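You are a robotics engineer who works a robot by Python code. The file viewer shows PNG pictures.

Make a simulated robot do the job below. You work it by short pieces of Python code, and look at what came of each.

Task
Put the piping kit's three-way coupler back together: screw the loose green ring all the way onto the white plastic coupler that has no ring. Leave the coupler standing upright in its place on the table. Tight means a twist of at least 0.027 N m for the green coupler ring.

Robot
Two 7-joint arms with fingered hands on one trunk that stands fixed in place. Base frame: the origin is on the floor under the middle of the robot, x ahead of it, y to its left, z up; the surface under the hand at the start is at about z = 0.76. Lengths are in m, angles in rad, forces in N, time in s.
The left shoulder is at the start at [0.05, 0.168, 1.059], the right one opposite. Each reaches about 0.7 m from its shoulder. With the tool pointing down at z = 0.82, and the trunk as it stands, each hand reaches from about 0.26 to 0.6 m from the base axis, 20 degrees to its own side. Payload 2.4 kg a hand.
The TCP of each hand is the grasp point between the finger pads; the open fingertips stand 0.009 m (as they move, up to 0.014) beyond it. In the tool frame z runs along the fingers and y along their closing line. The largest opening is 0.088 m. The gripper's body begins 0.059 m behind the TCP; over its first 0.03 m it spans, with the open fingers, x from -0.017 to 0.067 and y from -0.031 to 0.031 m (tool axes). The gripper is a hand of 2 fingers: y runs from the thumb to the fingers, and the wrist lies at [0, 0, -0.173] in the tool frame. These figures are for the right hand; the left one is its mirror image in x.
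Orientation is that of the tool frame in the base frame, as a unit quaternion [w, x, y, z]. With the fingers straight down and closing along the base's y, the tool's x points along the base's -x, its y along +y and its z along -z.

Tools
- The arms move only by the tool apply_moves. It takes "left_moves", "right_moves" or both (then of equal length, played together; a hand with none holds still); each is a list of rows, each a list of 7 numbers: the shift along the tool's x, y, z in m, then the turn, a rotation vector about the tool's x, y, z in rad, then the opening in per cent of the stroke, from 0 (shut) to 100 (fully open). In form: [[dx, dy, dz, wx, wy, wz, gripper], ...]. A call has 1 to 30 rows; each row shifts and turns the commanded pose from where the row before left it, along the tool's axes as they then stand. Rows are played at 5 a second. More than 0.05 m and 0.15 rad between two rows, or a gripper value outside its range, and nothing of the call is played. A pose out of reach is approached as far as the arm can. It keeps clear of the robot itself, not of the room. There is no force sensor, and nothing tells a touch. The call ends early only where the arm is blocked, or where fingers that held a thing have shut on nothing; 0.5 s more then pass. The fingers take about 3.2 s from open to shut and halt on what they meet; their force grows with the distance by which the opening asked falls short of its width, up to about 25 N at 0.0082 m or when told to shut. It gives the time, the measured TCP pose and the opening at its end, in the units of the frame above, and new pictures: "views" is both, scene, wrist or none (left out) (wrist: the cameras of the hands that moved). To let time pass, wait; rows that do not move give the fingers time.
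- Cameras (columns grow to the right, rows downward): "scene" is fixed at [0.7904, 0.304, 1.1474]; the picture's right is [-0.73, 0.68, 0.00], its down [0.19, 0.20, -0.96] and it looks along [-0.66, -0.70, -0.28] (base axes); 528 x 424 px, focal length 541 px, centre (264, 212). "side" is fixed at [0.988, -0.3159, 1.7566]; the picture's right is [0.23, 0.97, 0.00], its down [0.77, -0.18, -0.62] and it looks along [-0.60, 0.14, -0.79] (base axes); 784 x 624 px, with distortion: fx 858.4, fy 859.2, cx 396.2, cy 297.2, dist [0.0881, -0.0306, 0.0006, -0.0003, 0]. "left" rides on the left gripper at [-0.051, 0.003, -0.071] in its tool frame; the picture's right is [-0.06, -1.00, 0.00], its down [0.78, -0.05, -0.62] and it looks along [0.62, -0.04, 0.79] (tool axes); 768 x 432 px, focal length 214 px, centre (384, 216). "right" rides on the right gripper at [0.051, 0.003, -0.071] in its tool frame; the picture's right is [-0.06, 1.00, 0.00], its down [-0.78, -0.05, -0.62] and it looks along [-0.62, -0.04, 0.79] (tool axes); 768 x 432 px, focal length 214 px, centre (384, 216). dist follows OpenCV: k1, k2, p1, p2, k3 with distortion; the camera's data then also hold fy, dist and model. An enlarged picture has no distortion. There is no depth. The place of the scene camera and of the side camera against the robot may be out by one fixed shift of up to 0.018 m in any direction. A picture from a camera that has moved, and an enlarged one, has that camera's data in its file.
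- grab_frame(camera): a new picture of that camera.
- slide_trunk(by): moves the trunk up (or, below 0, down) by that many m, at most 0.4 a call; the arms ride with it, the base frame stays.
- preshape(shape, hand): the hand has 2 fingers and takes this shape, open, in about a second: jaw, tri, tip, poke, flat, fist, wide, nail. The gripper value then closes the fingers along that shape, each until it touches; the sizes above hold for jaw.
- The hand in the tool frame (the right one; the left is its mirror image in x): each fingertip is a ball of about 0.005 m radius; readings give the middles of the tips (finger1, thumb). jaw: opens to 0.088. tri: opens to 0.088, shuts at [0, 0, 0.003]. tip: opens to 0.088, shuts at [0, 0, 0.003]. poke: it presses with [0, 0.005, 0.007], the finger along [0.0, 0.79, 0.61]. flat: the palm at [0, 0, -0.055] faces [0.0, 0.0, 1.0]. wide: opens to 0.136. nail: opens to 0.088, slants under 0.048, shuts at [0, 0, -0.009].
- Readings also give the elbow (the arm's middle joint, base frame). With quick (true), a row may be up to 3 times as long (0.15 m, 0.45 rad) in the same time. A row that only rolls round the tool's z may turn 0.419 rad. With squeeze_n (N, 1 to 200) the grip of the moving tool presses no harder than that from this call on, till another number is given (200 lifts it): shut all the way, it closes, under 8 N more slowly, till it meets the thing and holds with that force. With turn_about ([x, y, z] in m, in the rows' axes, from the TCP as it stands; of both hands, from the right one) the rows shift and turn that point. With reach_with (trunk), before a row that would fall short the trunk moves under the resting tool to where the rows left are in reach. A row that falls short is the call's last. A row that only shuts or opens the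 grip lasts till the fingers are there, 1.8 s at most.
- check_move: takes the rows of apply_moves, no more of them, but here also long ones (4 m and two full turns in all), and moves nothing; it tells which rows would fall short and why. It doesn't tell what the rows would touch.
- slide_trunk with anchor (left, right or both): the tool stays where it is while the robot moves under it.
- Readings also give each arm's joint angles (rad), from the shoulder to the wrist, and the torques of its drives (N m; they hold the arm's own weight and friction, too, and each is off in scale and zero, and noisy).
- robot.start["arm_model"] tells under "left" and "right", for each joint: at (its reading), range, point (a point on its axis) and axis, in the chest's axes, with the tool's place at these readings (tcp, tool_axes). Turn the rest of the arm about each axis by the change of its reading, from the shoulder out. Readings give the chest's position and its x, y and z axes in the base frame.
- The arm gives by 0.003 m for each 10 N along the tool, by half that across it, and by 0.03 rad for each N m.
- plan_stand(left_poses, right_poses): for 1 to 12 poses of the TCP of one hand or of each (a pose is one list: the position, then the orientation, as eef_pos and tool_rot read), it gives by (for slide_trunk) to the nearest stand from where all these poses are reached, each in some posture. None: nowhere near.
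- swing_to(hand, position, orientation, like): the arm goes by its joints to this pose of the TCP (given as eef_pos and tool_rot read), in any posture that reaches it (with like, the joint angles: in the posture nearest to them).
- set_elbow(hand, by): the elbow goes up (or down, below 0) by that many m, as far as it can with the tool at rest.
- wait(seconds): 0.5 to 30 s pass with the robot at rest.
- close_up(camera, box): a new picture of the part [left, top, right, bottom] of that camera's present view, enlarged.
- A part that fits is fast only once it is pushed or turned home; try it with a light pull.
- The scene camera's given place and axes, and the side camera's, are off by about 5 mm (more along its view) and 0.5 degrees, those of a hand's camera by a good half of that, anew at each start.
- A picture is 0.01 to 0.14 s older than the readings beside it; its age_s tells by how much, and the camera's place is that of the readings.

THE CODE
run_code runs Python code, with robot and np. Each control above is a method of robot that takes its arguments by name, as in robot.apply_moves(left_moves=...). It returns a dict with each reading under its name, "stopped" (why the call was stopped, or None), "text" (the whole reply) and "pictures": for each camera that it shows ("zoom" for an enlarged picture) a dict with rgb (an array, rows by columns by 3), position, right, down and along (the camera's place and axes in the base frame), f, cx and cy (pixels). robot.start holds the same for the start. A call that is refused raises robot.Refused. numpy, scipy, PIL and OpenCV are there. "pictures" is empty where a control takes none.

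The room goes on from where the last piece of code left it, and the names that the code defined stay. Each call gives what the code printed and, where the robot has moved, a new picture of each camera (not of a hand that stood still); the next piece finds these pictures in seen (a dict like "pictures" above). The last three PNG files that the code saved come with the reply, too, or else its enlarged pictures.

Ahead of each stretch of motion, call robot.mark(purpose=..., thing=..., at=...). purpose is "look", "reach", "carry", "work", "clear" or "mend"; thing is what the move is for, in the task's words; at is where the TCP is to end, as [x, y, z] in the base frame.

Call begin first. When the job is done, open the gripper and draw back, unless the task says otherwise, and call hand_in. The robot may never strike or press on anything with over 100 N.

Request:
begin()

```text
The code runs in /workdir/runs/start0.
clock: 0.0
left_eef_pos: [0.3587, -0.0087, 1.1566]
left_tool_rot: [0.0, 0.0, 1.0, 0.001]
left_width: 0.0878
left_shape: jaw
left_fingertips: [[-0.0009, 0.0497, 0.0026], [0.0001, -0.05, 0.0027]]
left_joint angles: [2.274, 0.211, -1.34, 1.323, -1.056, 2.009, -0.272]
left_joint torques: [7.82, 1.08, 2.82, -1.23, 0.04, 0.1, -0.02]
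left_elbow: [0.2708, 0.1968, 1.2117]
right_eef_pos: [0.2759, -0.3269, 1.0491]
right_tool_rot: [-0.001, -0.001, 1.0, 0.0]
right_width: 0.088
right_shape: jaw
right_fingertips: [[-0.0003, 0.0486, 0.0042], [-0.0008, -0.0495, 0.0033]]
right_joint angles: [0.408, 1.915, 0.141, 2.046, 2.075, -1.787, -1.066]
right_joint torques: [1.72, 6.36, 3.31, -1.42, -0.01, 0.11, 0.04]
right_elbow: [0.0445, -0.4226, 1.1598]
trunk travel left (down, up): [-0.29, 0.56]
chest position: [0.0331, -0.0021, 1.0615]
chest axes: [[0.9924, 0.0004, -0.1234], [-0.0002, 1.0, 0.0015], [0.1234, -0.0014, 0.9924]]
at 0 s; pictures: scene, right, left, side
```

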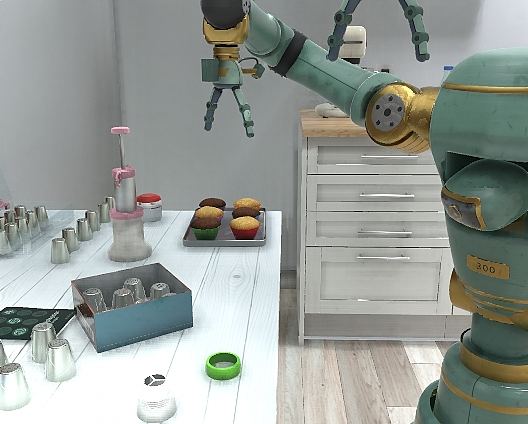

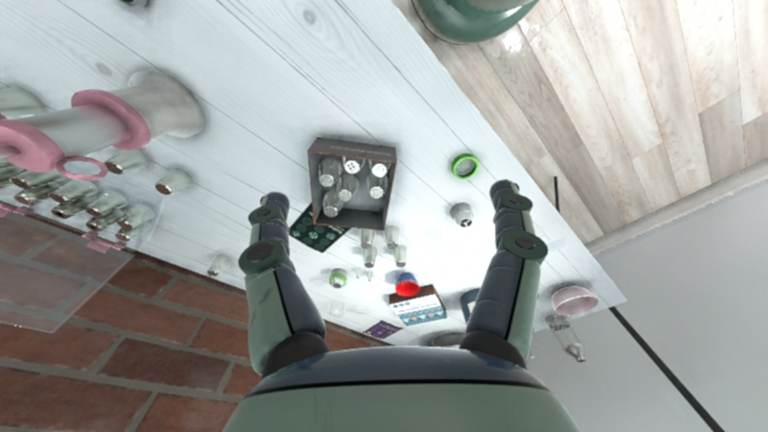

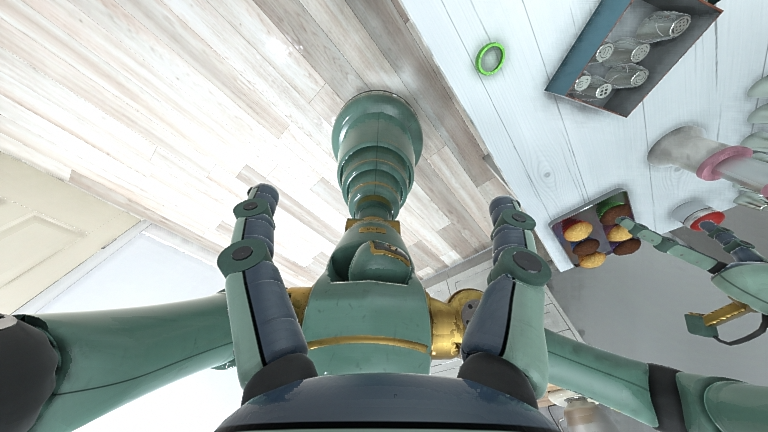

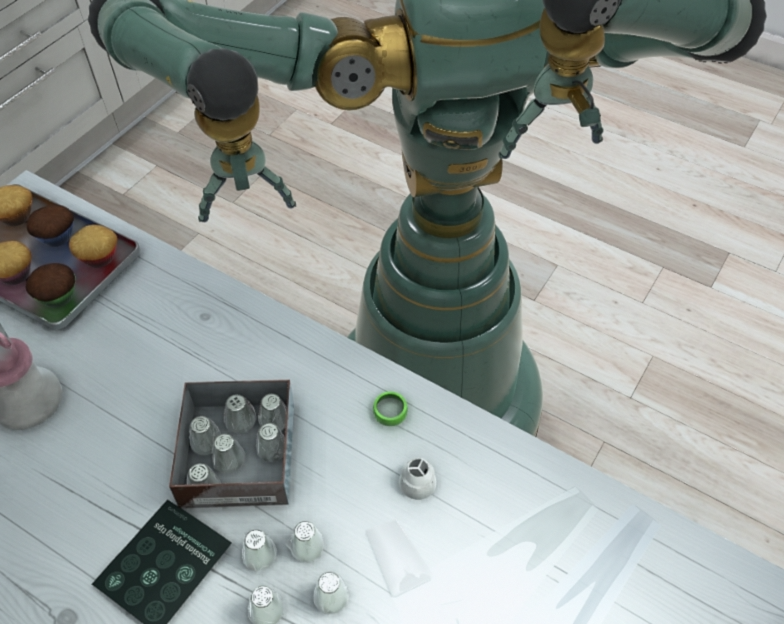

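```python
from PIL import Image
import json
print({k:v for k,v in robot.start.items() if k not in('pictures','text')})
def save(p,n): Image.fromarray(np.asarray(p['rgb']).astype('uint8')).save(n)
Z={}
for n,c,b in [('a','side',[360,380,460,510]),('b','scene',[125,335,255,424]),('c','right',[425,145,505,235])]:
    r=robot.close_up(camera=c,box=b)
    p=r['pictures']['zoom'];Z[n]=p
    save(p,n+'.png');print(n,{k:v for k,v in p.items() if k!='rgb'},p['rgb'].shape)
for k,p in robot.start['pictures'].items(): print(k,{k:v for k,v in p.items() if k!='rgb'})
```

```text
{'stopped': None, 'clock': 0.0, 'left_eef_pos': [0.3587, -0.0087, 1.1566], 'left_tool_rot': [0.0, 0.0, 1.0, 0.001], 'left_width': 0.0878, 'left_shape': 'jaw', 'left_fingertips': [[-0.0009, 0.0497, 0.0026], [0.0001, -0.05, 0.0027]], 'left_joint angles': [2.274, 0.211, -1.34, 1.323, -1.056, 2.009, -0.272], 'left_joint torques': [7.82, 1.08, 2.82, -1.23, 0.04, 0.1, -0.02], 'left_elbow': [0.2708, 0.1968, 1.2117], 'right_eef_pos': [0.2759, -0.3269, 1.0491], 'right_tool_rot': [-0.001, -0.001, 1.0, 0.0], 'right_width': 0.088, 'right_shape': 'jaw', 'right_fingertips': [[-0.0003, 0.0486, 0.0042], [-0.0008, -0.0495, 0.0033]], 'right_joint angles': [0.408, 1.915, 0.141, 2.046, 2.075, -1.787, -1.066], 'right_joint torques': [1.72, 6.36, 3.31, -1.42, -0.01, 0.11, 0.04], 'right_elbow': [0.0445, -0.4226, 1.1598], 'trunk travel left (down, up)': [-0.29, 0.56], 'chest position': [0.0331, -0.0021, 1.0615], 'chest axes': [[0.9924, 0.0004, -0.1234], [-0.0002, 1.0, 0.0015], [0.1234, -0.0014, 0.9924]], 'arm_model': {'left': {'at': [2.27399, 0.21031, -1.34059, 1.32313, -1.0561, 2.0094, -0.2714], 'range': [[-1.15192, 2.96706], [-0.40143, 2.56563], [-2.56563, 2.56563], [0.03491, 2.51327], [-2.86234, 2.86234], [-2.00713, 2.00713], [-3.00197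, 3.00197]], 'point': [[0.0168, 0.1053, 0.0], [0.0168, 0.1694, -0.0001], [0.0772, 0.1864, 0.0513], [0.2182, 0.1999, 0.1798], [0.253, 0.1423, 0.2308], [0.2851, -0.0056, 0.3077], [0.292, -0.0056, 0.2532]], 'axis': [[-0.0002, -1.0, 0.0014], [-0.6489, 0.0012, 0.7609], [-0.7442, -0.2096, -0.6343], [0.668, -0.2244, -0.7095], [-0.1887, 0.8713, -0.4531], [0.9554, 0.2696, 0.1205], [-0.1255, 0.0014, 0.9921]], 'slides': [False, False, False, False, False, False, False], 'tcp': [0.3068, -0.0058, 0.136], 'tool_axes': [[-0.9921, -0.0015, -0.1255], [-0.0013, 1.0, -0.0016], [0.1255, -0.0014, -0.9921]]}, 'right': {'at': [0.40841, 1.91463, 0.1419, 2.04553, 2.07555, -1.78722, -1.06692], 'range': [[-1.15192, 2.96706], [-0.40143, 2.56563], [-2.56563, 2.56563], [0.03491, 2.51327], [-2.86234, 2.86234], [-2.00713, 2.00713], [-3.00197, 3.00197]], 'point': [[0.0168, -0.1022, 0.0003], [0.0167, -0.1663, 0.0003], [0.0058, -0.2426, 0.0255], [0.0037, -0.4194, 0.0985], [0.0767, -0.404, 0.138], [0.2161, -0.3237, 0.1921], [0.223, -0.3239, 0.1376]], 'axis': [[-0.0002, -1.0, 0.0014], [-0.9166, -0.0004, -0.3999], [-0.135, -0.941, 0.3103], [-0.5023, 0.3349, 0.7972], [0.8213, 0.4731, 0.3188], [0.4796, -0.8752, 0.0633], [0.1255, -0.003, -0.9921]], 'slides': [False, False, False, False, False, False, False], 'tcp': [0.2379, -0.3242, 0.0204], 'tool_axes': [[-0.9921, -0.001, -0.1254], [-0.0006, 1.0, -0.0031], [0.1255, -0.003, -0.9921]]}}}
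a {'position': array([ 0.988 , -0.3159,  1.7566]), 'right': array([0.2259, 0.9741, 0.    ]), 'down': array([ 0.7676, -0.178 , -0.6157]), 'along': array([-0.5997,  0.1391, -0.788 ]), 'f': 4199.5, 'cx': 324.3, 'cy': -404.4, 'age_s': 0.028} (630, 784, 3)
b {'position': array([0.7904, 0.304 , 1.1474]), 'right': array([-0.7288,  0.6847,  0.    ]), 'down': array([ 0.1905,  0.2028, -0.9605]), 'along': array([-0.6577, -0.7   , -0.2782]), 'f': 2196.5, 'cx': 564.6, 'cy': -437.0, 'age_s': 0.043} (424, 528, 3)
c {'position': array([ 0.2241, -0.3251,  1.1214]), 'right': array([6.020e-02, 9.982e-01, 5.000e-04]), 'down': array([ 0.7856, -0.0477,  0.6169]), 'along': array([ 0.6158, -0.0367, -0.7871]), 'f': 1025.6, 'cx': -4.8, 'cy': 340.8, 'age_s': 0.036} (432, 768, 3)
scene {'position': array([0.7904, 0.304 , 1.1474]), 'right': array([-0.7288,  0.6847,  0.    ]), 'down': array([ 0.1905,  0.2028, -0.9605]), 'along': array([-0.6577, -0.7   , -0.2782]), 'f': 540.8, 'cx': 264.0, 'cy': 212.0, 'age_s': 0.043}
right {'position': array([ 0.2241, -0.3251,  1.1214]), 'right': array([6.020e-02, 9.982e-01, 5.000e-04]), 'down': array([ 0.7856, -0.0477,  0.6169]), 'along': array([ 0.6158, -0.0367, -0.7871]), 'f': 213.7, 'cx': 384.0, 'cy': 216.0, 'age_s': 0.036}
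left {'position': array([ 0.4084, -0.0052,  1.2283]), 'right': array([ 6.33e-02, -9.98e-01, -9.00e-04]), 'down': array([-0.7828, -0.0502,  0.6202]), 'along': array([-0.619 , -0.0387, -0.7845]), 'f': 213.7, 'cx': 384.0, 'cy': 216.0, 'age_s': 0.027}
side {'position': array([ 0.988 , -0.3159,  1.7566]), 'right': array([0.2259, 0.9741, 0.    ]), 'down': array([ 0.7676, -0.178 , -0.6157]), 'along': array([-0.5997,  0.1391, -0.788 ]), 'f': 858.4, 'cx': 396.2, 'cy': 297.2, 'fy': 859.2, 'dist': array([ 0.0881, -0.0306,  0.0006, -0.0003,  0.    ]), 'model': 'radial', 'age_s': 0.028}
at 0 s; pictures: a.png, b.png, c.png
```

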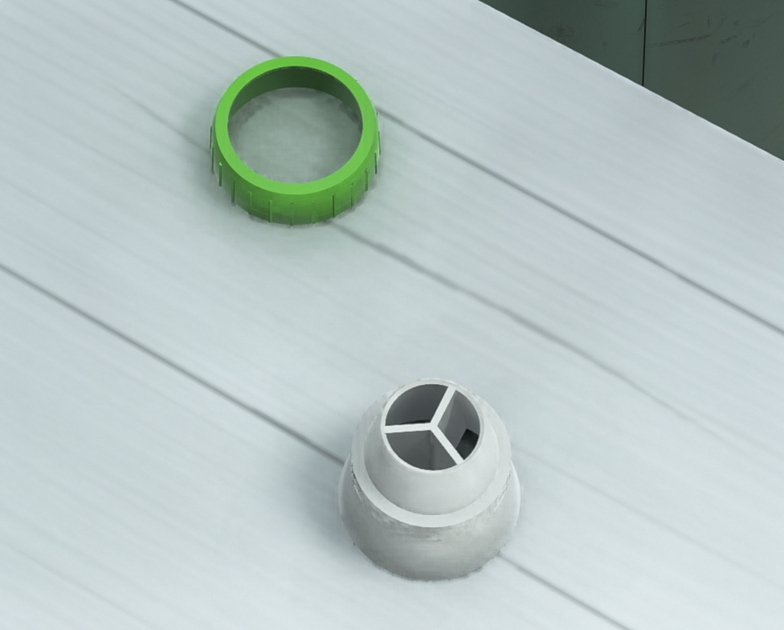

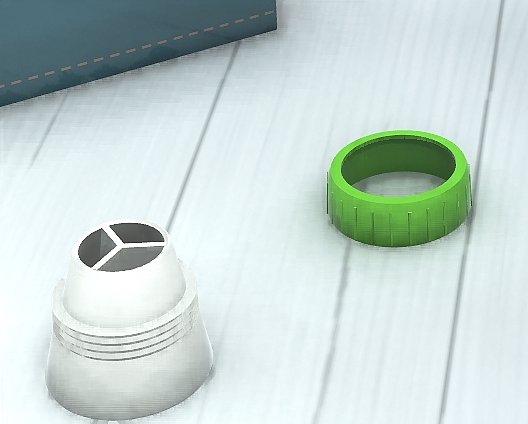

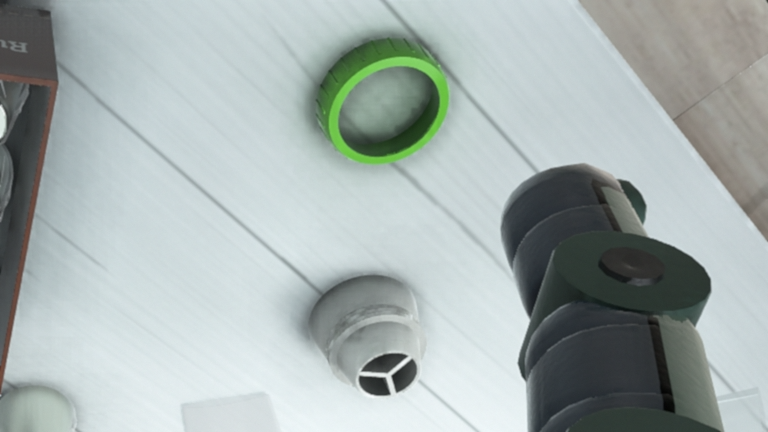

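```python
for n,c,b in [('a','scene',[115,364,200,424]),('b','scene',[182,334,266,400]),('c','right',[310,255,366,300])]:
    r=robot.close_up(camera=c,box=b)
    p=r['pictures']['zoom'];Z[n+'2']=p
    save(p,n+'.png');print(n,{k:v for k,v in p.items() if k!='rgb'},p['rgb'].shape)
def ray(p,u,v):
    d=np.array(p['along'])+np.array(p['right'])*(u-p['cx'])/p['f']+np.array(p['down'])*(v-p['cy'])/p.get('fy',p['f'])
    return np.array(p['position']),d/np.linalg.norm(d)
def tri(*obs):
    A=np.zeros((3,3));b=np.zeros(3)
    rs=[ray(*o) for o in obs]
    for o,d in rs:
        M=np.eye(3)-np.outer(d,d);A+=M;b+=M@o
    x=np.linalg.solve(A,b)
    return x,[np.round((np.eye(3)-np.outer(d,d))@(x-o),4) for o,d in rs]
def onz(p,u,v,z):
    o,d=ray(p,u,v);return o+d*(z-o[2])/d[2]
def proj(p,X):
    d=np.asarray(X)-p['position'];z=d@p['along']
    return np.stack([p['cx']+p['f']*(d@p['right'])/z,p['cy']+p.get('fy',p['f'])*(d@p['down'])/z],-1)
print(tri((Z['a'],432,425),(Z['b'],120.5,245.5),(Z['c'],387.5,375)))
print(tri((Z['a'],296,125),(Z['b'],399,164),(Z['c'],388,110)))
print(tri((Z['a'],432,425),(Z['b'],120.5,245.5)))
print(tri((Z['a'],296,125),(Z['b'],399,164)))
```

```text
a {'position': array([0.7904, 0.304 , 1.1474]), 'right': array([-0.7288,  0.6847,  0.    ]), 'down': array([ 0.1905,  0.2028, -0.9605]), 'along': array([-0.6577, -0.7   , -0.2782]), 'f': 3359.3, 'cx': 925.6, 'cy': -892.9, 'age_s': 0.043} (424, 528, 3)
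b {'position': array([0.7904, 0.304 , 1.1474]), 'right': array([-0.7288,  0.6847,  0.    ]), 'down': array([ 0.1905,  0.2028, -0.9605]), 'along': array([-0.6577, -0.7   , -0.2782]), 'f': 3399.3, 'cx': 515.4, 'cy': -762.3, 'age_s': 0.043} (424, 528, 3)
c {'position': array([ 0.2241, -0.3251,  1.1214]), 'right': array([6.020e-02, 9.982e-01, 5.000e-04]), 'down': array([ 0.7856, -0.0477,  0.6169]), 'along': array([ 0.6158, -0.0367, -0.7871]), 'f': 2051.2, 'cx': 825.6, 'cy': -374.4, 'age_s': 0.036} (432, 768, 3)
(array([ 0.51336911, -0.17698281,  0.78842593]), [array([-0.003 ,  0.0015,  0.0017]), array([ 0.0026, -0.0004, -0.0016]), array([ 0.0004, -0.0011, -0.0001])])
(array([ 0.40403918, -0.18801626,  0.76289088]), [array([-0.0036,  0.0012,  0.0022]), array([ 0.0026, -0.0003, -0.0023]), array([ 0.0009, -0.001 ,  0.0001])])
(array([ 0.5133458 , -0.17781491,  0.78801978]), [array([-0.0029,  0.0006,  0.0015]), array([ 0.0029, -0.0006, -0.0015])])
(array([ 0.40492055, -0.18835883,  0.76353403]), [array([-0.0032,  0.001 ,  0.002 ]), array([ 0.0032, -0.001 , -0.002 ])])
at 0 s; pictures: a.png, b.png, c.png
```

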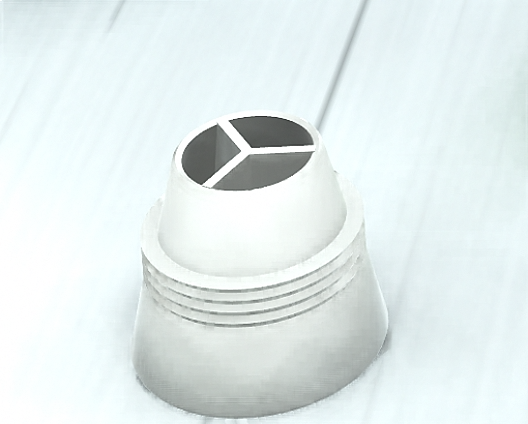

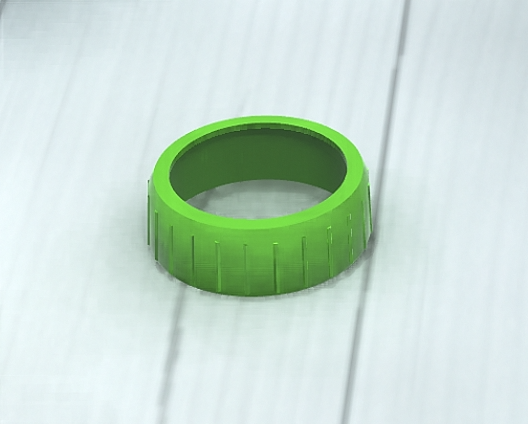

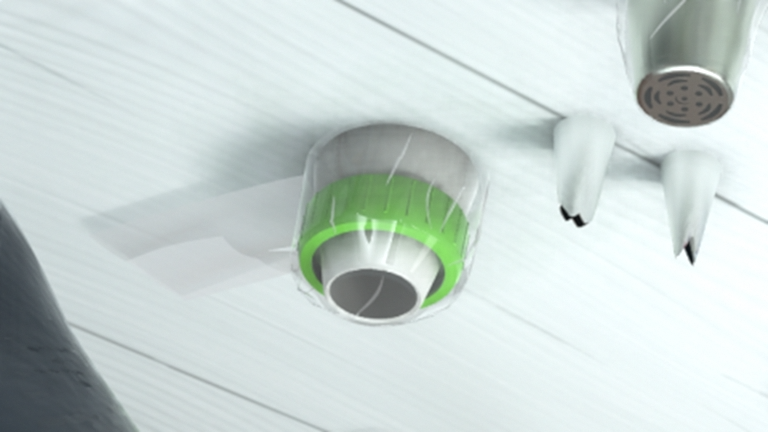

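```python
for n,c,b in [('a','left',[460,32,522,86]),('b','right',[438,147,492,187]),('c','right',[435,195,489,235])]:
    r=robot.close_up(camera=c,box=b)
    p=r['pictures']['zoom'];Z[n+'3']=p
    save(p,n+'.png');print(n,{k:v for k,v in p.items() if k!='rgb'},p['rgb'].shape)
```

```text
a {'position': array([ 0.4084, -0.0052,  1.2283]), 'right': array([ 6.33e-02, -9.98e-01, -9.00e-04]), 'down': array([-0.7828, -0.0502,  0.6202]), 'along': array([-0.619 , -0.0387, -0.7845]), 'f': 1709.4, 'cx': -472.0, 'cy': 1472.0, 'age_s': 0.027} (432, 768, 3)
b {'position': array([ 0.2241, -0.3251,  1.1214]), 'right': array([6.020e-02, 9.982e-01, 5.000e-04]), 'down': array([ 0.7856, -0.0477,  0.6169]), 'along': array([ 0.6158, -0.0367, -0.7871]), 'f': 2307.7, 'cx': -490.8, 'cy': 745.2, 'age_s': 0.036} (432, 768, 3)
c {'position': array([ 0.2241, -0.3251,  1.1214]), 'right': array([6.020e-02, 9.982e-01, 5.000e-04]), 'down': array([ 0.7856, -0.0477,  0.6169]), 'along': array([ 0.6158, -0.0367, -0.7871]), 'f': 2307.7, 'cx': -458.4, 'cy': 226.8, 'age_s': 0.036} (432, 768, 3)
at 0 s; pictures: a.png, b.png, c.png
```

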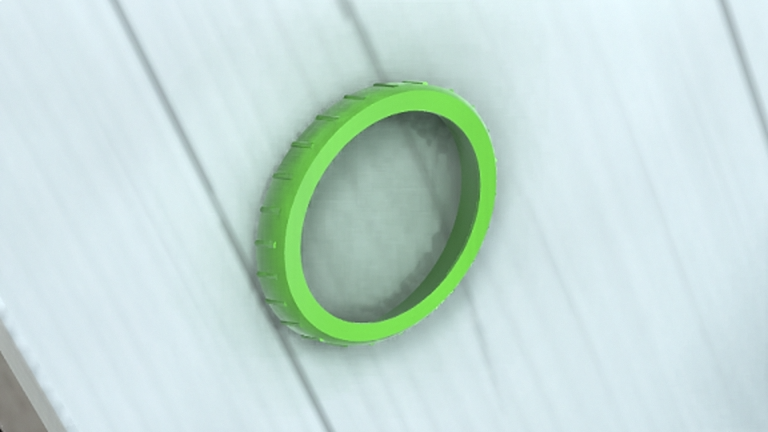

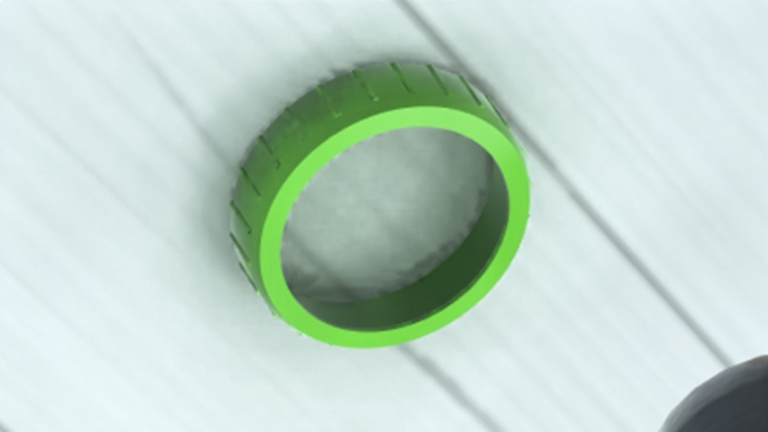

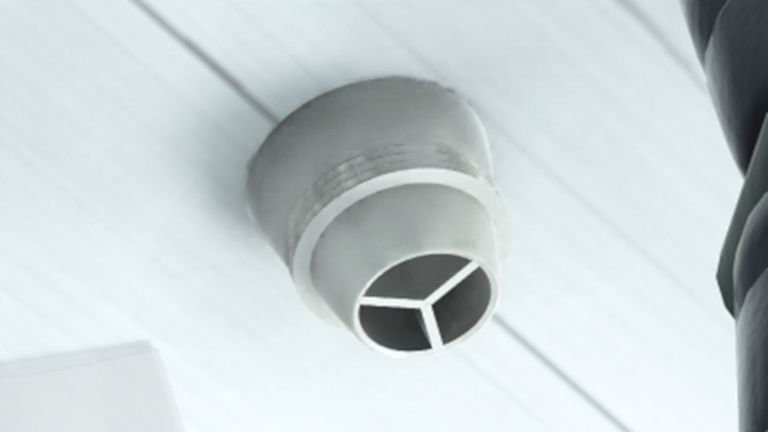

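```python
from scipy.optimize import least_squares
import cv2
print(tri((Z['a3'],391,216),(Z['b3'],395,228)))
print(tri((Z['a3'],391,216),(Z['b3'],395,228),(Z['a'],296,125),(Z['b'],399,164)))
th=np.linspace(0,2*np.pi,720)
def circ(c,r,z): return np.stack([c[0]+r*np.cos(th),c[1]+r*np.sin(th),np.full_like(th,z)],1)
def cres(p,pts,c,r,z):
    return [np.linalg.norm(onz(p,u,v,z)[:2]-c[:2])-r for u,v in pts]
# scene view: coupler
p=Z['a2']; c=onz(p,247,150,0.788); print(c)
for nm,pts in dict(top=[(174,160),(321,140),(247,110.5),(230,193),(275,186.5),(200,125),(300,118)],
  sh=[(141,237),(160,274),(225,290),(290,281),(340,254),(362,215),(155,206),(343,179)],
  conebase=[(160,238),(180,266),(230,277),(290,266),(330,243),(347,210)],
  thr_end=[(144,282),(170,315),(230,327),(290,318),(340,290),(358,268)],
  base=[(133,355),(160,399),(230,417),(290,411),(350,383),(388,328)]).items():
    s=least_squares(lambda x:cres(p,pts,c,x[0],x[1]),[0.02,0.77]);print(nm,s.x,np.abs(s.fun).max())
p=Z['b2']; c=onz(p,258,170,0.763); print(c)
for nm,pts in dict(inn=[(169,177),(347,165),(258,123),(250,218),(200,135),(310,206)],
  out=[(154,180),(363,165),(258,115),(250,229),(190,131),(320,214)],
  base=[(152,250),(180,282),(245,296),(310,287),(350,265),(369,235)]).items():
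    s=least_squares(lambda x:cres(p,pts,c,x[0],x[1]),[0.02,0.77]);print(nm,s.x,np.abs(s.fun).max())
p=Z['c3']; c=onz(p,426,303,0.788); print(c)
for nm,pts in dict(top=[(354,315),(498,290),(440,249),(410,357),(380,271),(470,339)],
  sh=[(293,270),(320,212),(380,176),(430,168),(490,186),(513,230)],
  base=[(247,190),(270,135),(330,92),(400,77),(450,90)]).items():
    s=least_squares(lambda x:cres(p,pts,c,x[0],x[1]),[0.02,0.77]);print(nm,s.x,np.abs(s.fun).max())
p=Z['a']; c=onz(p,432.5,425,0.788); print(c)
for nm,pts in dict(top=[(381,427),(484,427),(432,380),(432,474)],
  sh=[(351,455),(511,455),(432,527),(375,507),(488,507)],
  base=[(339,500),(521,500),(432,580),(370,559),(490,559)]).items():
    s=least_squares(lambda x:cres(p,pts,c,x[0],x[1]),[0.02,0.77]);print(nm,s.x,np.abs(s.fun).max())
p=Z['b3']; c=onz(p,395,228,0.763); print(c)
for nm,pts in dict(inn=[(281,255),(509,200),(425,126),(365,332),(330,162),(470,286)],
  out=[(260,260),(529,195),(425,106),(365,348),(315,151),(480,302)],
  base=[(231,210),(260,140),(330,82),(400,62),(460,75)]).items():
    s=least_squares(lambda x:cres(p,pts,c,x[0],x[1]),[0.02,0.77]);print(nm,s.x,np.abs(s.fun).max())
```

```text
(array([ 0.40207159, -0.19052473,  0.7700387 ]), [array([-0.0019,  0.0013, -0.0005]), array([ 0.0019, -0.0013,  0.0005])])
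(array([ 0.40406087, -0.18956224,  0.7644119 ]), [array([ 0.0001,  0.004 , -0.0016]), array([ 0.0014, -0.0022, -0.0001]), array([-0.0043, -0.0002,  0.0025]), array([ 0.0028, -0.0016, -0.0007])])
[ 0.50897462 -0.17946241  0.788     ]
top [0.01340445 0.78784982] 0.00017401794077675885
sh [0.02031502 0.77224036] 0.0003274702392322172
conebase [0.01727465 0.77298812] 0.00045164295936258106
thr_end [0.02025202 0.76452832] 0.0004190815958860193
base [0.02363366 0.74773389] 0.0004918186202799851
[ 0.39986936 -0.19011925  0.763     ]
inn [0.0184692  0.76328709] 0.00033250811627321894
out [0.0218383  0.76301198] 0.00024354713579492412
base [0.02294387 0.74796768] 0.00037094227179281306
[ 0.51325462 -0.17536073  0.788     ]
top [0.01328997 0.78834711] 0.00024820023610445073
sh [0.02072862 0.77313828] 0.00010870922408079062
base [0.02398202 0.74819664] 0.0003192157483659884
[ 0.51703354 -0.17848719  0.788     ]
top [0.01308742 0.78709194] 3.774659376943636e-05
sh [0.02055037 0.77203509] 0.00023687253075808934
base [0.02377474 0.74832299] 0.00013225221244870036
[ 0.40339909 -0.18674582  0.763     ]
inn [0.01851649 0.76382316] 0.0005210841080529778
out [0.02191167 0.76382084] 0.0005418206336290955
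base [0.02385564 0.75074792] 0.0003056503474062784
at 0 s; pictures: none, as the robot has not moved
```

```python
for n,c,b in [('a','scene',[140,0,320,145]),('b','side',[150,40,350,230]),('c','side',[460,0,660,170])]:
    r=robot.close_up(camera=c,box=b)
    p=r['pictures']['zoom'];Z[n+'4']=p
    save(p,n+'.png');print(n,{k:v for k,v in p.items() if k!='rgb'},p['rgb'].shape)
S=robot.start['pictures']
for u,v in [(281,211),(279,300),(277,420)]: print(onz(S['scene'],u,v,0.748))
for u,v in [(482,0),(784,160)]: print(onz(Z['a'],u,v,0.748))
for u,v in [(392,0),(626,302)]: print(onz(S['right'],u,v,0.748))
for nm,pts in dict(bag=[(366,530),(393,520),(430,575),(394,597)],a=[(487,550),(582,490),(590,503),(530,570)],b=[(640,510),(653,520),(555,606),(590,622)],box=[(291,420),(288,504),(178,504)],tips=[(306,548),(330,597),(258,555)]).items():
    print(nm,[np.round(onz(S['side'],u,v,0.748)[:2],3).tolist() for u,v in pts])
```

```text
a {'position': array([0.7904, 0.304 , 1.1474]), 'right': array([-0.7288,  0.6847,  0.    ]), 'down': array([ 0.1905,  0.2028, -0.9605]), 'along': array([-0.6577, -0.7   , -0.2782]), 'f': 1581.4, 'cx': 363.4, 'cy': 619.9, 'age_s': 0.043} (424, 528, 3)
b {'position': array([ 0.988 , -0.3159,  1.7566]), 'right': array([0.2259, 0.9741, 0.    ]), 'down': array([ 0.7676, -0.178 , -0.6157]), 'along': array([-0.5997,  0.1391, -0.788 ]), 'f': 2868.0, 'cx': 876.7, 'cy': 852.3, 'age_s': 0.028} (630, 784, 3)
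c {'position': array([ 0.988 , -0.3159,  1.7566]), 'right': array([0.2259, 0.9741, 0.    ]), 'down': array([ 0.7676, -0.178 , -0.6157]), 'along': array([-0.5997,  0.1391, -0.788 ]), 'f': 3215.9, 'cx': -216.3, 'cy': 1101.7, 'age_s': 0.028} (630, 784, 3)
[-0.19350987 -0.67686044  0.748     ]
[ 0.19573583 -0.29166863  0.748     ]
[ 0.41916735 -0.0694472   0.748     ]
[ 0.37221563 -0.12717832  0.748     ]
[ 0.44149733 -0.05897711  0.748     ]
[ 0.1775113  -0.31216073  0.748     ]
[0.91788635 0.42027712 0.748     ]
bag [[0.566, -0.256], [0.561, -0.221], [0.638, -0.193], [0.654, -0.241]]
a [[0.624, -0.118], [0.576, 0.022], [0.595, 0.025], [0.659, -0.075]]
b [[0.618, 0.083], [0.634, 0.093], [0.706, -0.061], [0.733, -0.028]]
box [[0.392, -0.322], [0.51, -0.344], [0.479, -0.479]]
tips [[0.572, -0.332], [0.637, -0.314], [0.567, -0.39]]
at 0 s; pictures: a.png, b.png, c.png
```

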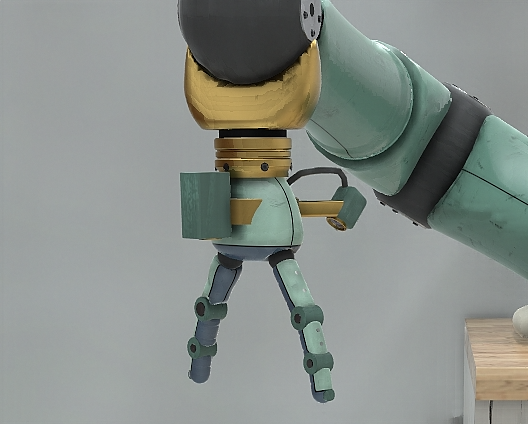

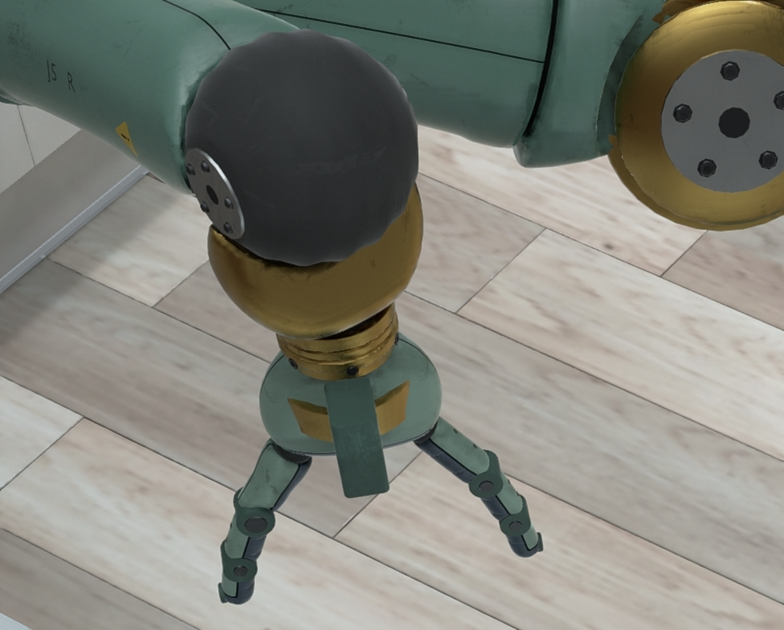

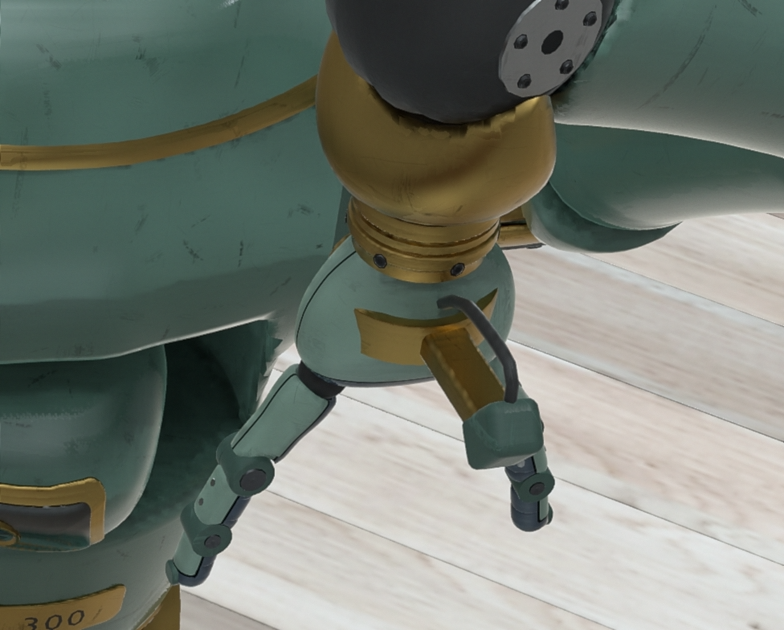

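```python
from scipy.spatial.transform import Rotation as Rot
def Rq(q): return Rot.from_quat([q[1],q[2],q[3],q[0]]).as_matrix()
st=robot.start
Rr=Rq(st['right_tool_rot']);pr=np.array(st['right_eef_pos'])
Rl=Rq(st['left_tool_rot']);pl=np.array(st['left_eef_pos'])
def tl(x): return np.round(Rr.T@(x-pr),4)
for nm,a,b in [('tipF',(322,391),(524,543)),('tipT',(199,373),(237,589)),('blk_bot',(182,238),(345,497)),('blk_bot2',(195,239),(389,491)),('blk_top',(181,173),(334,430)),('blk_top2',(194,173),(378,425))]:
    x,e=tri((Z['a4'],*a),(Z['b4'],*b));print(nm,tl(x),e[0])
def overlay(p,segs,n,col=(255,0,0)):
    im=np.ascontiguousarray(p['rgb']).astype('uint8').copy()
    for s in segs:
        q=proj(p,np.asarray(s))
        if len(q)==1: cv2.circle(im,tuple(int(round(v)) for v in q[0]),2,col,-1)
        else: cv2.polylines(im,[np.round(q*16).astype(np.int32)],False,col,1,cv2.LINE_AA,4)
    Image.fromarray(im).save(n)
def handsegs(R,p,sg):
    L=[[[0,0,0],[0,0,-0.173]],[[0,0.049,0.003]],[[0,-0.05,0.003]],[[sg*0.051,0.003,-0.071]],
       [[-sg*0.017,0,-0.059],[sg*0.067,0,-0.059],[sg*0.067,0,-0.089],[-sg*0.017,0,-0.089],[-sg*0.017,0,-0.059]]]
    return [np.array(s)@R.T+p for s in L]
overlay(Z['a4'],handsegs(Rr,pr,1),'a.png');overlay(Z['c4'],handsegs(Rl,pl,-1),'b.png')
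r=robot.close_up(camera='left',box=[600,190,768,360]);p=r['pictures']['zoom'];Z['l5']=p
overlay(p,handsegs(Rr,pr,1),'c.png')
```

```text
tipF [-0.0007  0.0508  0.0115] [ 0.0019 -0.0014 -0.002 ]
tipT [ 0.0005 -0.0487  0.0119] [ 0.002  -0.0012 -0.0019]
blk_bot [-0.0398 -0.0057 -0.0613] [ 0.0016 -0.0011 -0.0016]
blk_bot2 [-0.0417  0.008  -0.0618] [ 0.0011 -0.0008 -0.0012]
blk_top [-0.0404 -0.0046 -0.0913] [ 0.0018 -0.0013 -0.0019]
blk_top2 [-0.0423  0.0087 -0.0917] [ 0.0015 -0.0011 -0.0016]
at 0 s; pictures: a.png, b.png, c.png
```

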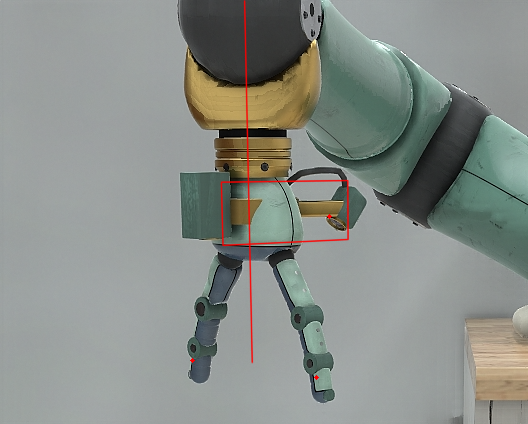

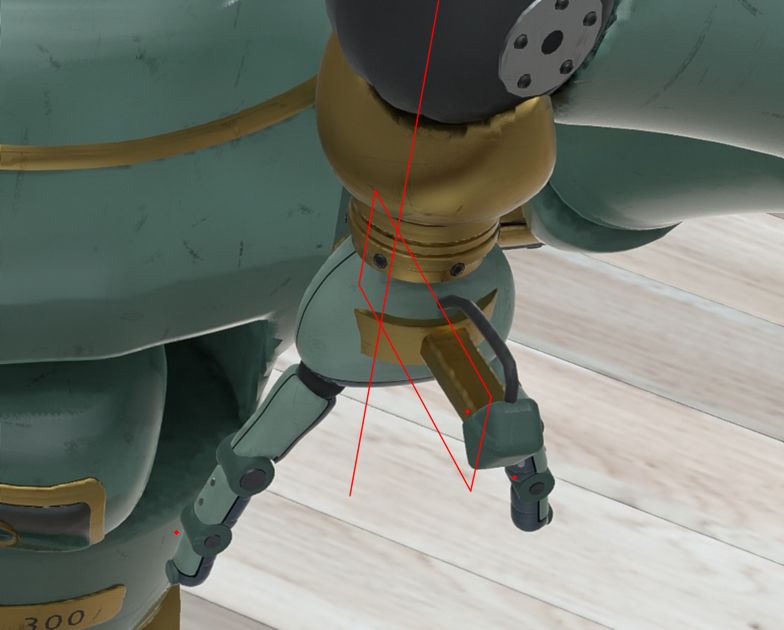

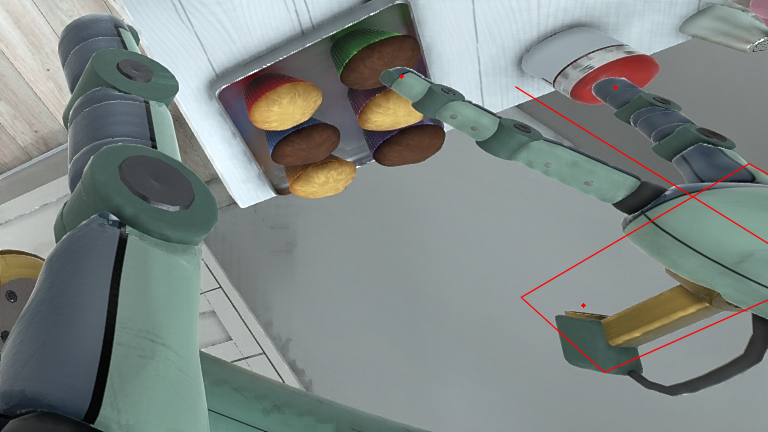

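```python
AM=st['arm_model']
def fk(side,q,s,full=False):
    m=AM[side];R=np.eye(3);t=np.zeros(3);pts=[];axs=[]
    for i in range(7):
        a=np.array(m['axis'][i]);a/=np.linalg.norm(a);p=np.array(m['point'][i])
        pts.append(R@p+t);axs.append(R@a)
        Ri=Rot.from_rotvec(a*(q[i]-m['at'][i])).as_matrix()
        t=t+R@(p-Ri@p);R=R@Ri
    C=np.array(s['chest axes']).T;c=np.array(s['chest position'])
    P=C@(R@np.array(m['tcp'])+t)+c;RR=C@R@np.array(m['tool_axes']).T
    if full: return P,RR,np.array(pts)@C.T+c,np.array(axs)@C.T
    return P,RR
def ik(side,P,R,q0,s):
    rg=np.array(AM[side]['range']);q0=np.clip(q0,rg[:,0]+1e-3,rg[:,1]-1e-3)
    def f(q):
        p,r=fk(side,q,s)
        return np.r_[(p-P)*10,Rot.from_matrix(r@R.T).as_rotvec()*3,(q-q0)*0.01]
    o=least_squares(f,q0,bounds=(rg[:,0],rg[:,1]));return o.x,np.abs(o.fun[:6]).max()
R0=np.diag([-1.,1,-1])
def Rdown(roll): return R0@Rot.from_rotvec([0,0,roll]).as_matrix()
def pose(s,side): return np.array(s[side+'_eef_pos']),Rq(s[side+'_tool_rot'])
def torows(p,R,poses,grips):
    rows=[]
    for (p2,R2),g in zip(poses,grips):
        rows.append([*map(float,R.T@(p2-p)),*map(float,Rot.from_matrix(R.T@R2).as_rotvec()),float(g)]);p,R=p2,R2
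    return rows
def seg(p,R,p2,R2,n,ease=True):
    w=Rot.from_matrix(R.T@R2).as_rotvec();out=[]
    for i in range(1,n+1):
        u=i/n
        if ease: u=0.5*u+0.5*(3*u*u-2*u**3)
        out.append((p+(np.array(p2)-p)*u,R@Rot.from_rotvec(w*u).as_matrix()))
    return out
q=np.array(st['right_joint angles'])
for P in ([0.403,-0.189,0.82],[0.403,-0.189,0.77],[0.513,-0.177,0.81],[0.513,-0.177,0.785]):
    q,e=ik('right',np.array(P),Rdown(0),q,st);print(P,np.round(q,2),e,fk('right',q,st,True)[2][3])
for roll in (-1.2,-1.6,-2.0):
    ps=seg(pr,Rr,[0.403,-0.189,0.82],Rdown(roll),14)+[(np.array(P),Rdown(roll)) for P in ([0.403,-0.189,0.77],[0.403,-0.189,0.82],[0.513,-0.177,0.82],[0.513,-0.177,0.79])]+[(np.array([0.513,-0.177,0.79]),Rdown(roll+0.55*i)) for i in range(1,13)]
    r=robot.check_move(right_moves=torows(pr,Rr,ps,[80]*30));print(roll,r['text'])
```

```text
[0.403, -0.189, 0.82] [-0.9   2.54  0.51  1.84  1.94 -0.8  -0.73] 7.054177762921832e-05 [ 0.25902912 -0.31029482  1.15931667]
[0.403, -0.189, 0.77] [-1.06  2.57  0.51  1.77  1.84 -0.72 -0.68] 1.0986310845506608e-05 [ 0.2755547  -0.30424203  1.12623494]
[0.513, -0.177, 0.81] [-1.15  2.57  0.8   1.38  1.97 -1.   -0.97] 0.24739584167256634 [ 0.28248645 -0.2990258   1.11112567]
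[0.513, -0.177, 0.785] [-1.15  2.57  0.73  1.42  1.98 -0.91 -0.96] 0.3141443996900356 [ 0.28217017 -0.3001479   1.10967479]
-1.2 right hand would fall short: row 17, 18, 19, 20, 21, 22, 23, 24, 25, 26, 27, 28, 29, 30 (row 17: joint 1, 2 at its end (1 is at the shoulder); short by 0.038 m and 0.0 rad; another posture of the arm reaches the last pose; with reach_with the robot looks for a place from which the rows are in reach)
right fingertips at the last pose, as now bent (base frame): [[0.474, -0.146, 0.788], [0.55, -0.208, 0.789]]
-1.6 right hand would fall short: row 17, 18, 19, 20, 21, 22, 23, 24, 25, 26, 27, 28, 29, 30 (row 17: joint 1, 2 at its end (1 is at the shoulder); short by 0.038 m and 0.0 rad; another posture of the arm reaches the last pose; with reach_with the robot looks for a place from which the rows are in reach)
right fingertips at the last pose, as now bent (base frame): [[0.465, -0.163, 0.788], [0.559, -0.191, 0.789]]
-2.0 right hand would fall short: row 17, 18, 19, 20, 21, 22, 23, 24, 25, 26, 27, 28, 29, 30 (row 17: joint 1, 2 at its end (1 is at the shoulder); short by 0.039 m and 0.0 rad; another posture of the arm reaches the last pose; with reach_with the robot looks for a place from which the rows are in reach)
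right fingertips at the last pose, as now bent (base frame): [[0.463, -0.182, 0.788], [0.56, -0.171, 0.789]]
at 0 s; pictures: scene, side
```

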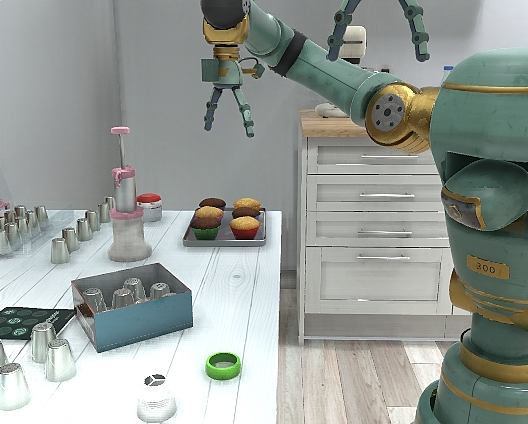

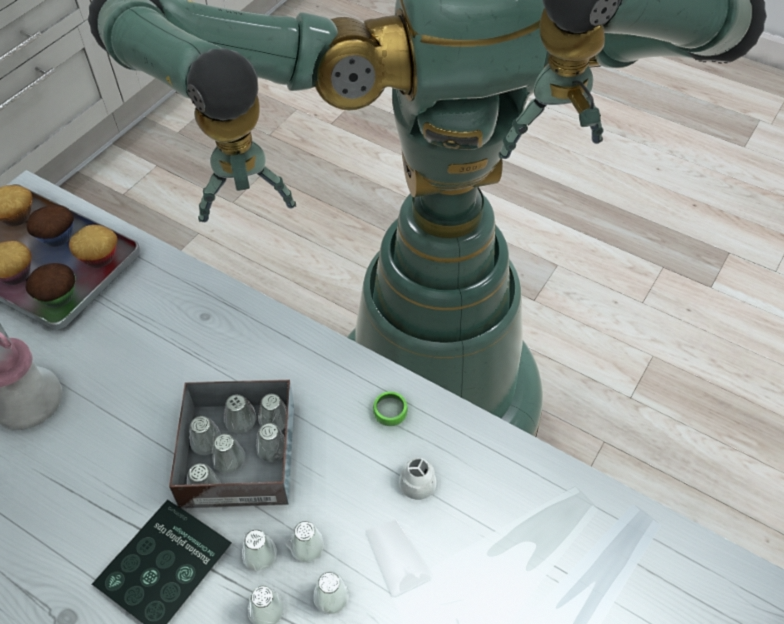

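```python
rng=np.random.default_rng(0)
def sols(side,P,R,s,n=60):
    rg=np.array(AM[side]['range']);out=[]
    for i in range(n):
        q,e=ik(side,np.array(P),R,rng.uniform(rg[:,0],rg[:,1]),s)
        if e<2e-3: out.append((np.minimum(q-rg[:,0],rg[:,1]-q)[:6].min(),q))
    out.sort(key=lambda x:-x[0]);return out
for m,q in sols('right',[0.513,-0.18,0.785],Rdown(0),st)[:20]: print(round(m,2),np.round(q,2),np.round(fk('right',q,st,True)[2][3],3))
def Rleft(az,tilt):
    z=np.array([np.cos(az)*np.cos(tilt),np.sin(az)*np.cos(tilt),-np.sin(tilt)])
    y=np.array([-np.sin(az),np.cos(az),0]);x=np.cross(y,z)
    return np.stack([x,y,z],1)
print(Rleft(-0.8,0.5))
for m,q in sols('left',[0.513,-0.18,0.765],Rleft(-0.8,0.5),st)[:14]: print(round(m,2),np.round(q,2),np.round(fk('left',q,st,True)[2][3],3))
def quat(R):
    x=Rot.from_matrix(R).as_quat();return [float(x[3]),*map(float,x[:3])]
print(robot.plan_stand(left_poses=[[0.513,-0.18,0.765]+quat(Rleft(-0.8,0.5))],right_poses=[[0.513,-0.18,0.785]+quat(Rdown(-0.8))])['text'])
```

```text
0.58 [ 1.43  0.54 -1.49  1.08  1.4  -1.42 -1.03] [ 0.288 -0.284  0.999]
0.52 [ 1.37  0.53 -1.35  1.08 -1.84  1.49  2.1 ] [ 0.285 -0.283  0.986]
0.51 [ 1.71  0.49 -2.06  1.08 -1.32  1.16  2.1 ] [ 0.3   -0.275  1.051]
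0.49 [ 1.72  0.49 -2.08  1.08  1.84 -1.15 -1.04] [ 0.3   -0.274  1.053]
0.31 [ 1.79  0.44 -2.25  1.08 -1.15  1.07  2.07] [ 0.304 -0.265  1.068]
0.26 [ 1.1   0.39 -0.74  1.08  0.81 -1.75 -1.19] [ 0.274 -0.255  0.933]
0.2 [ 1.05  0.33 -0.57  1.08  0.66 -1.81 -1.26] [ 0.272 -0.241  0.921]
0.18 [ 1.03  0.3  -0.52  1.08  0.6  -1.82 -1.28] [ 0.272 -0.236  0.917]
0.18 [ 1.02  0.29 -0.49  1.08 -2.56  1.83  1.85] [ 0.271 -0.234  0.916]
0.14 [ 0.99  0.22 -0.35  1.08 -2.71  1.87  1.77] [ 0.27  -0.219  0.908]
0.13 [ 0.99  0.2  -0.32  1.08  0.39 -1.88 -1.39] [ 0.27  -0.215  0.907]
0.11 [ 0.97  0.16 -0.24  1.08  0.3  -1.9  -1.43] [ 0.269 -0.205  0.903]
0.0 [ 1.17 -0.4   0.91  1.08  2.2   1.69  1.09] [ 0.281 -0.084  0.945]
0.0 [ 1.9  -0.27  2.57  1.08  0.81  0.93  1.14] [ 0.313 -0.11   1.093]
0.0 [ 1.9   0.33 -2.57  1.08 -0.83  0.93  1.96] [ 0.31  -0.241  1.092]
0.0 [ 0.97  0.15 -0.22  1.08 -2.86  1.9   1.7 ] [ 0.269 -0.203  0.903]
0.0 [ 0.97  0.15 -0.22  1.08 -2.86  1.9   1.7 ] [ 0.269 -0.203  0.903]
0.0 [ 1.9   0.33 -2.57  1.08 -0.83  0.93  1.96] [ 0.31  -0.241  1.092]
0.0 [ 0.98 -0.11  0.25  1.08  2.86  1.9   1.39] [ 0.271 -0.145  0.903]
0.0 [ 1.78 -0.4   2.22  1.08  1.18  1.08  1.02] [ 0.308 -0.083  1.065]
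[[-0.33401899  0.71735609  0.61141766]
 [ 0.34391883  0.69670671 -0.6295392 ]
 [-0.87758256  0.         -0.47942554]]
0.38 [ 1.12 -0.03 -1.5   1.04  0.3  -0.4   2.41] [0.277 0.133 0.915]
0.38 [ 1.11 -0.03 -1.48  1.04  0.3  -0.4   2.39] [0.276 0.133 0.913]
0.37 [ 1.05 -0.03 -1.37  1.04  0.34 -0.42  2.23] [0.268 0.131 0.902]
0.32 [ 0.92 -0.08 -1.13  1.04  0.38 -0.48  1.91] [0.25  0.122 0.881]
0.32 [ 1.4  -0.08 -2.03  1.04  0.01 -0.35 -3.  ] [0.303 0.121 0.972]
0.29 [ 1.45 -0.11 -2.13  1.04 -0.05 -0.35 -2.82] [0.305 0.115 0.983]
0.28 [ 1.47 -0.12 -2.17  1.04 -0.08 -0.35 -2.75] [0.306 0.112 0.987]
0.24 [ 0.79 -0.16 -0.86  1.04  0.38 -0.54  1.6 ] [0.227 0.104 0.864]
0.16 [ 0.71 -0.24 -0.66  1.04  0.36 -0.58  1.38] [0.211 0.086 0.857]
0.12 [ 0.68 -0.28 -0.58  1.04  0.34 -0.6   1.29] [0.205 0.077 0.855]
0.12 [ 0.68 -0.28 -0.58  1.04  0.34 -0.6   1.29] [0.204 0.077 0.855]
0.11 [ 1.6  -0.23 -2.46  1.04 -0.25 -0.38 -2.25] [0.306 0.088 1.014]
0.1 [ 0.93 -0.07 -1.14  1.04 -2.77  0.47 -1.21] [0.251 0.122 0.882]
0.09 [ 0.66 -0.31 -0.53  1.04  0.33 -0.61  1.24] [0.201 0.072 0.855]
by: -0.2
at 0 s; pictures: scene, side
```

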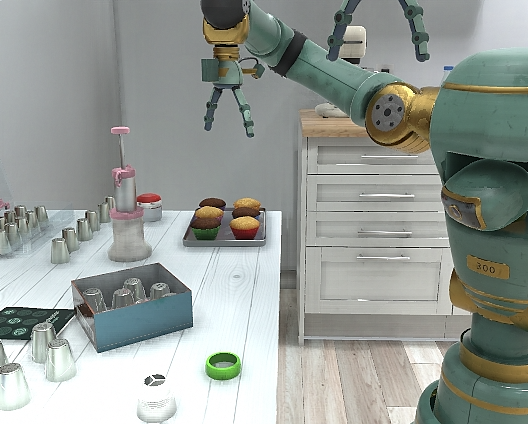

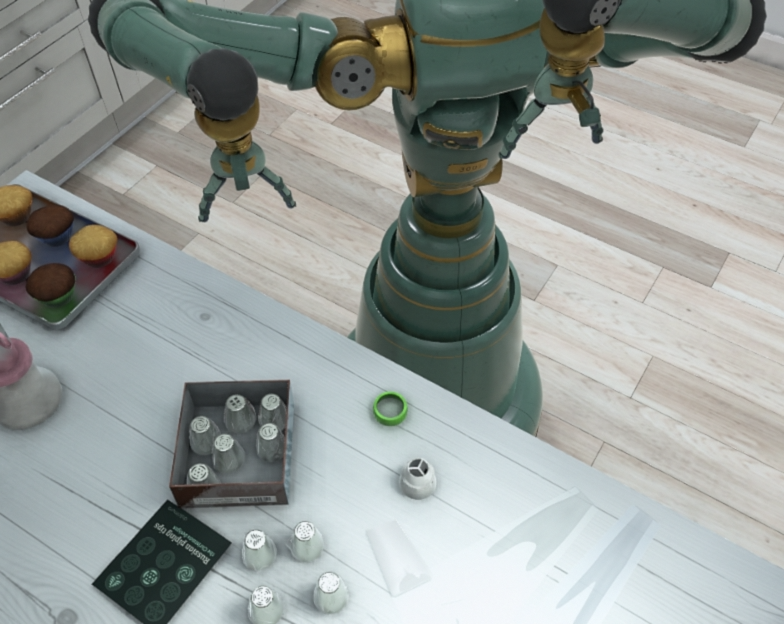

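```python
print('R only',robot.plan_stand(right_poses=[[0.513,-0.18,0.785]+quat(Rdown(-0.8)),[0.403,-0.19,0.768]+quat(Rdown(-1.8))])['text'])
for az in (-0.6,-0.8,-0.95,-1.1,-1.25,-1.4):
    for tilt in (0.25,0.5):
        R=Rleft(az,tilt);P=np.array([0.513,-0.18,0.764])-R[:,2]*0.006
        a=robot.plan_stand(left_poses=[list(map(float,P))+quat(R)])['text']
        ps=seg(pl,Rl,P-R[:,2]*0.08,R,14)+[(P,R)]
        r=robot.check_move(left_moves=torows(pl,Rl,ps,[80]*15))
        print(az,tilt,a,r['text'].split('\n')[0])
```

```text
R only by: -0.2
-0.6 0.25 by: -0.1 left hand would fall short: row 11, 12, 13, 14, 15 (row 11: joint 5 at its end (1 is at the shoulder); short by 0.019 m and 0.07 rad; another posture of the arm reaches the last pose; with reach_with the robot looks for a place from which the rows are in reach)
-0.6 0.5 by: -0.1 left hand would fall short: row 13, 14, 15 (row 13: joint 5 at its end (1 is at the shoulder); short by 0.011 m and 0.035 rad; another posture of the arm reaches the last pose; with reach_with the robot looks for a place from which the rows are in reach)
-0.8 0.25 by: -0.1 left hand would fall short: row 11, 12, 13, 14, 15 (row 11: joint 5 at its end (1 is at the shoulder); short by 0.023 m and 0.087 rad; another posture of the arm reaches the last pose; with reach_with the robot looks for a place from which the rows are in reach)
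-0.8 0.5 by: -0.2 every row is in reach
-0.95 0.25 by: -0.2 every row is in reach
-0.95 0.5 by: -0.2 every row is in reach
-1.1 0.25 by: -0.2 every row is in reach
-1.1 0.5 by: -0.2 every row is in reach
-1.25 0.25 by: -0.2 every row is in reach
-1.25 0.5 by: -0.2 every row is in reach
-1.4 0.25 by: -0.2 left hand would fall short: row 15 (row 15: the arm is stretched; short by 0.009 m and 0.0 rad; the last pose is in reach with the trunk moved by -0.1 m; with reach_with the robot looks for a place from which the rows are in reach)
-1.4 0.5 by: -0.2 every row is in reach
at 0 s; pictures: scene, side
```

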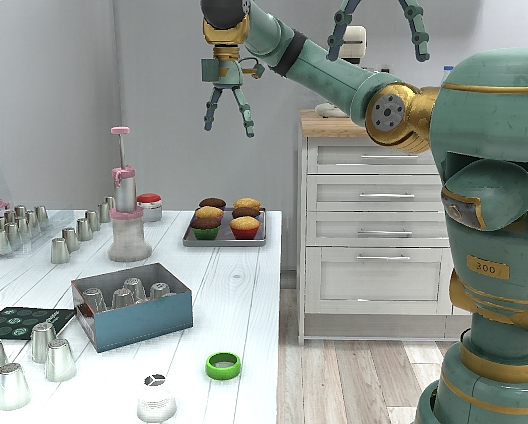

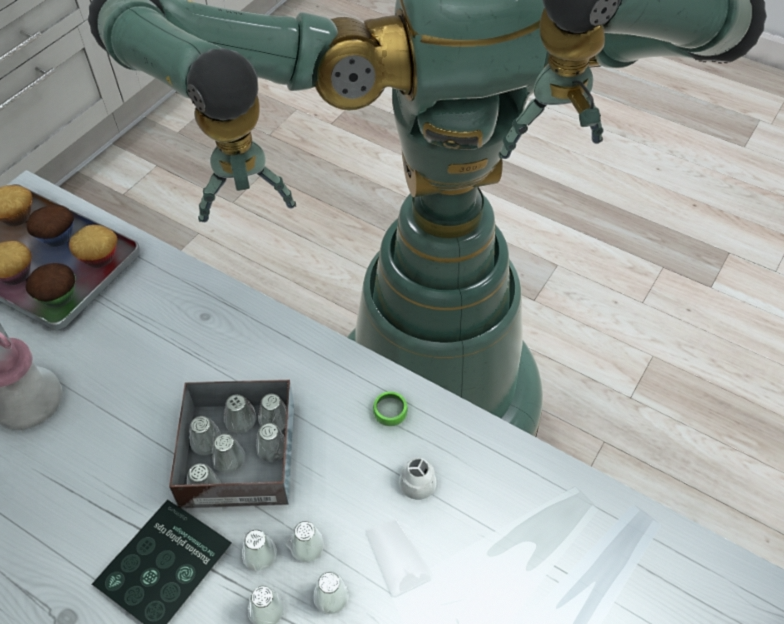

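```python
ROLL0=-1.75
Ppre=np.array([0.403,-0.189,0.815])
qg,e=ik('right',Ppre,Rdown(ROLL0),np.array([1.2,0.85,-1.4,1.7,1.5,-1.3,-2.5]),st);print(np.round(qg,2),e)
q0=np.array(st['right_joint angles'])
for u in np.linspace(0,1,9):
    P,R,pts,ax=fk('right',q0+(qg-q0)*u,st,True);print(np.round(P,3),np.round(R[:,2],2),np.round(pts[3],3))
```

```text
[ 1.37  0.92 -1.41  1.83  1.36 -1.52 -2.42] 1.0620188161619217e-05
[ 0.272 -0.326  1.052] [ 0. -0. -1.] [ 0.049 -0.422  1.158]
[ 0.284 -0.34   1.016] [ 0.01  0.08 -1.  ] [ 0.052 -0.433  1.123]
[ 0.299 -0.342  0.978] [ 0.01  0.15 -0.99] [ 0.063 -0.438  1.089]
[ 0.316 -0.332  0.94 ] [ 0.    0.19 -0.98] [ 0.081 -0.438  1.059]
[ 0.335 -0.311  0.905] [-0.02  0.21 -0.98] [ 0.106 -0.433  1.034]
[ 0.354 -0.283  0.874] [-0.04  0.21 -0.98] [ 0.134 -0.423  1.015]
[ 0.372 -0.25   0.849] [-0.05  0.17 -0.99] [ 0.165 -0.408  1.004]
[ 0.388 -0.218  0.83 ] [-0.04  0.1  -0.99] [ 0.197 -0.389  1.001]
[ 0.403 -0.189  0.815] [-0.  0. -1.] [ 0.227 -0.367  1.005]
at 0 s; pictures: none, as the robot has not moved
```

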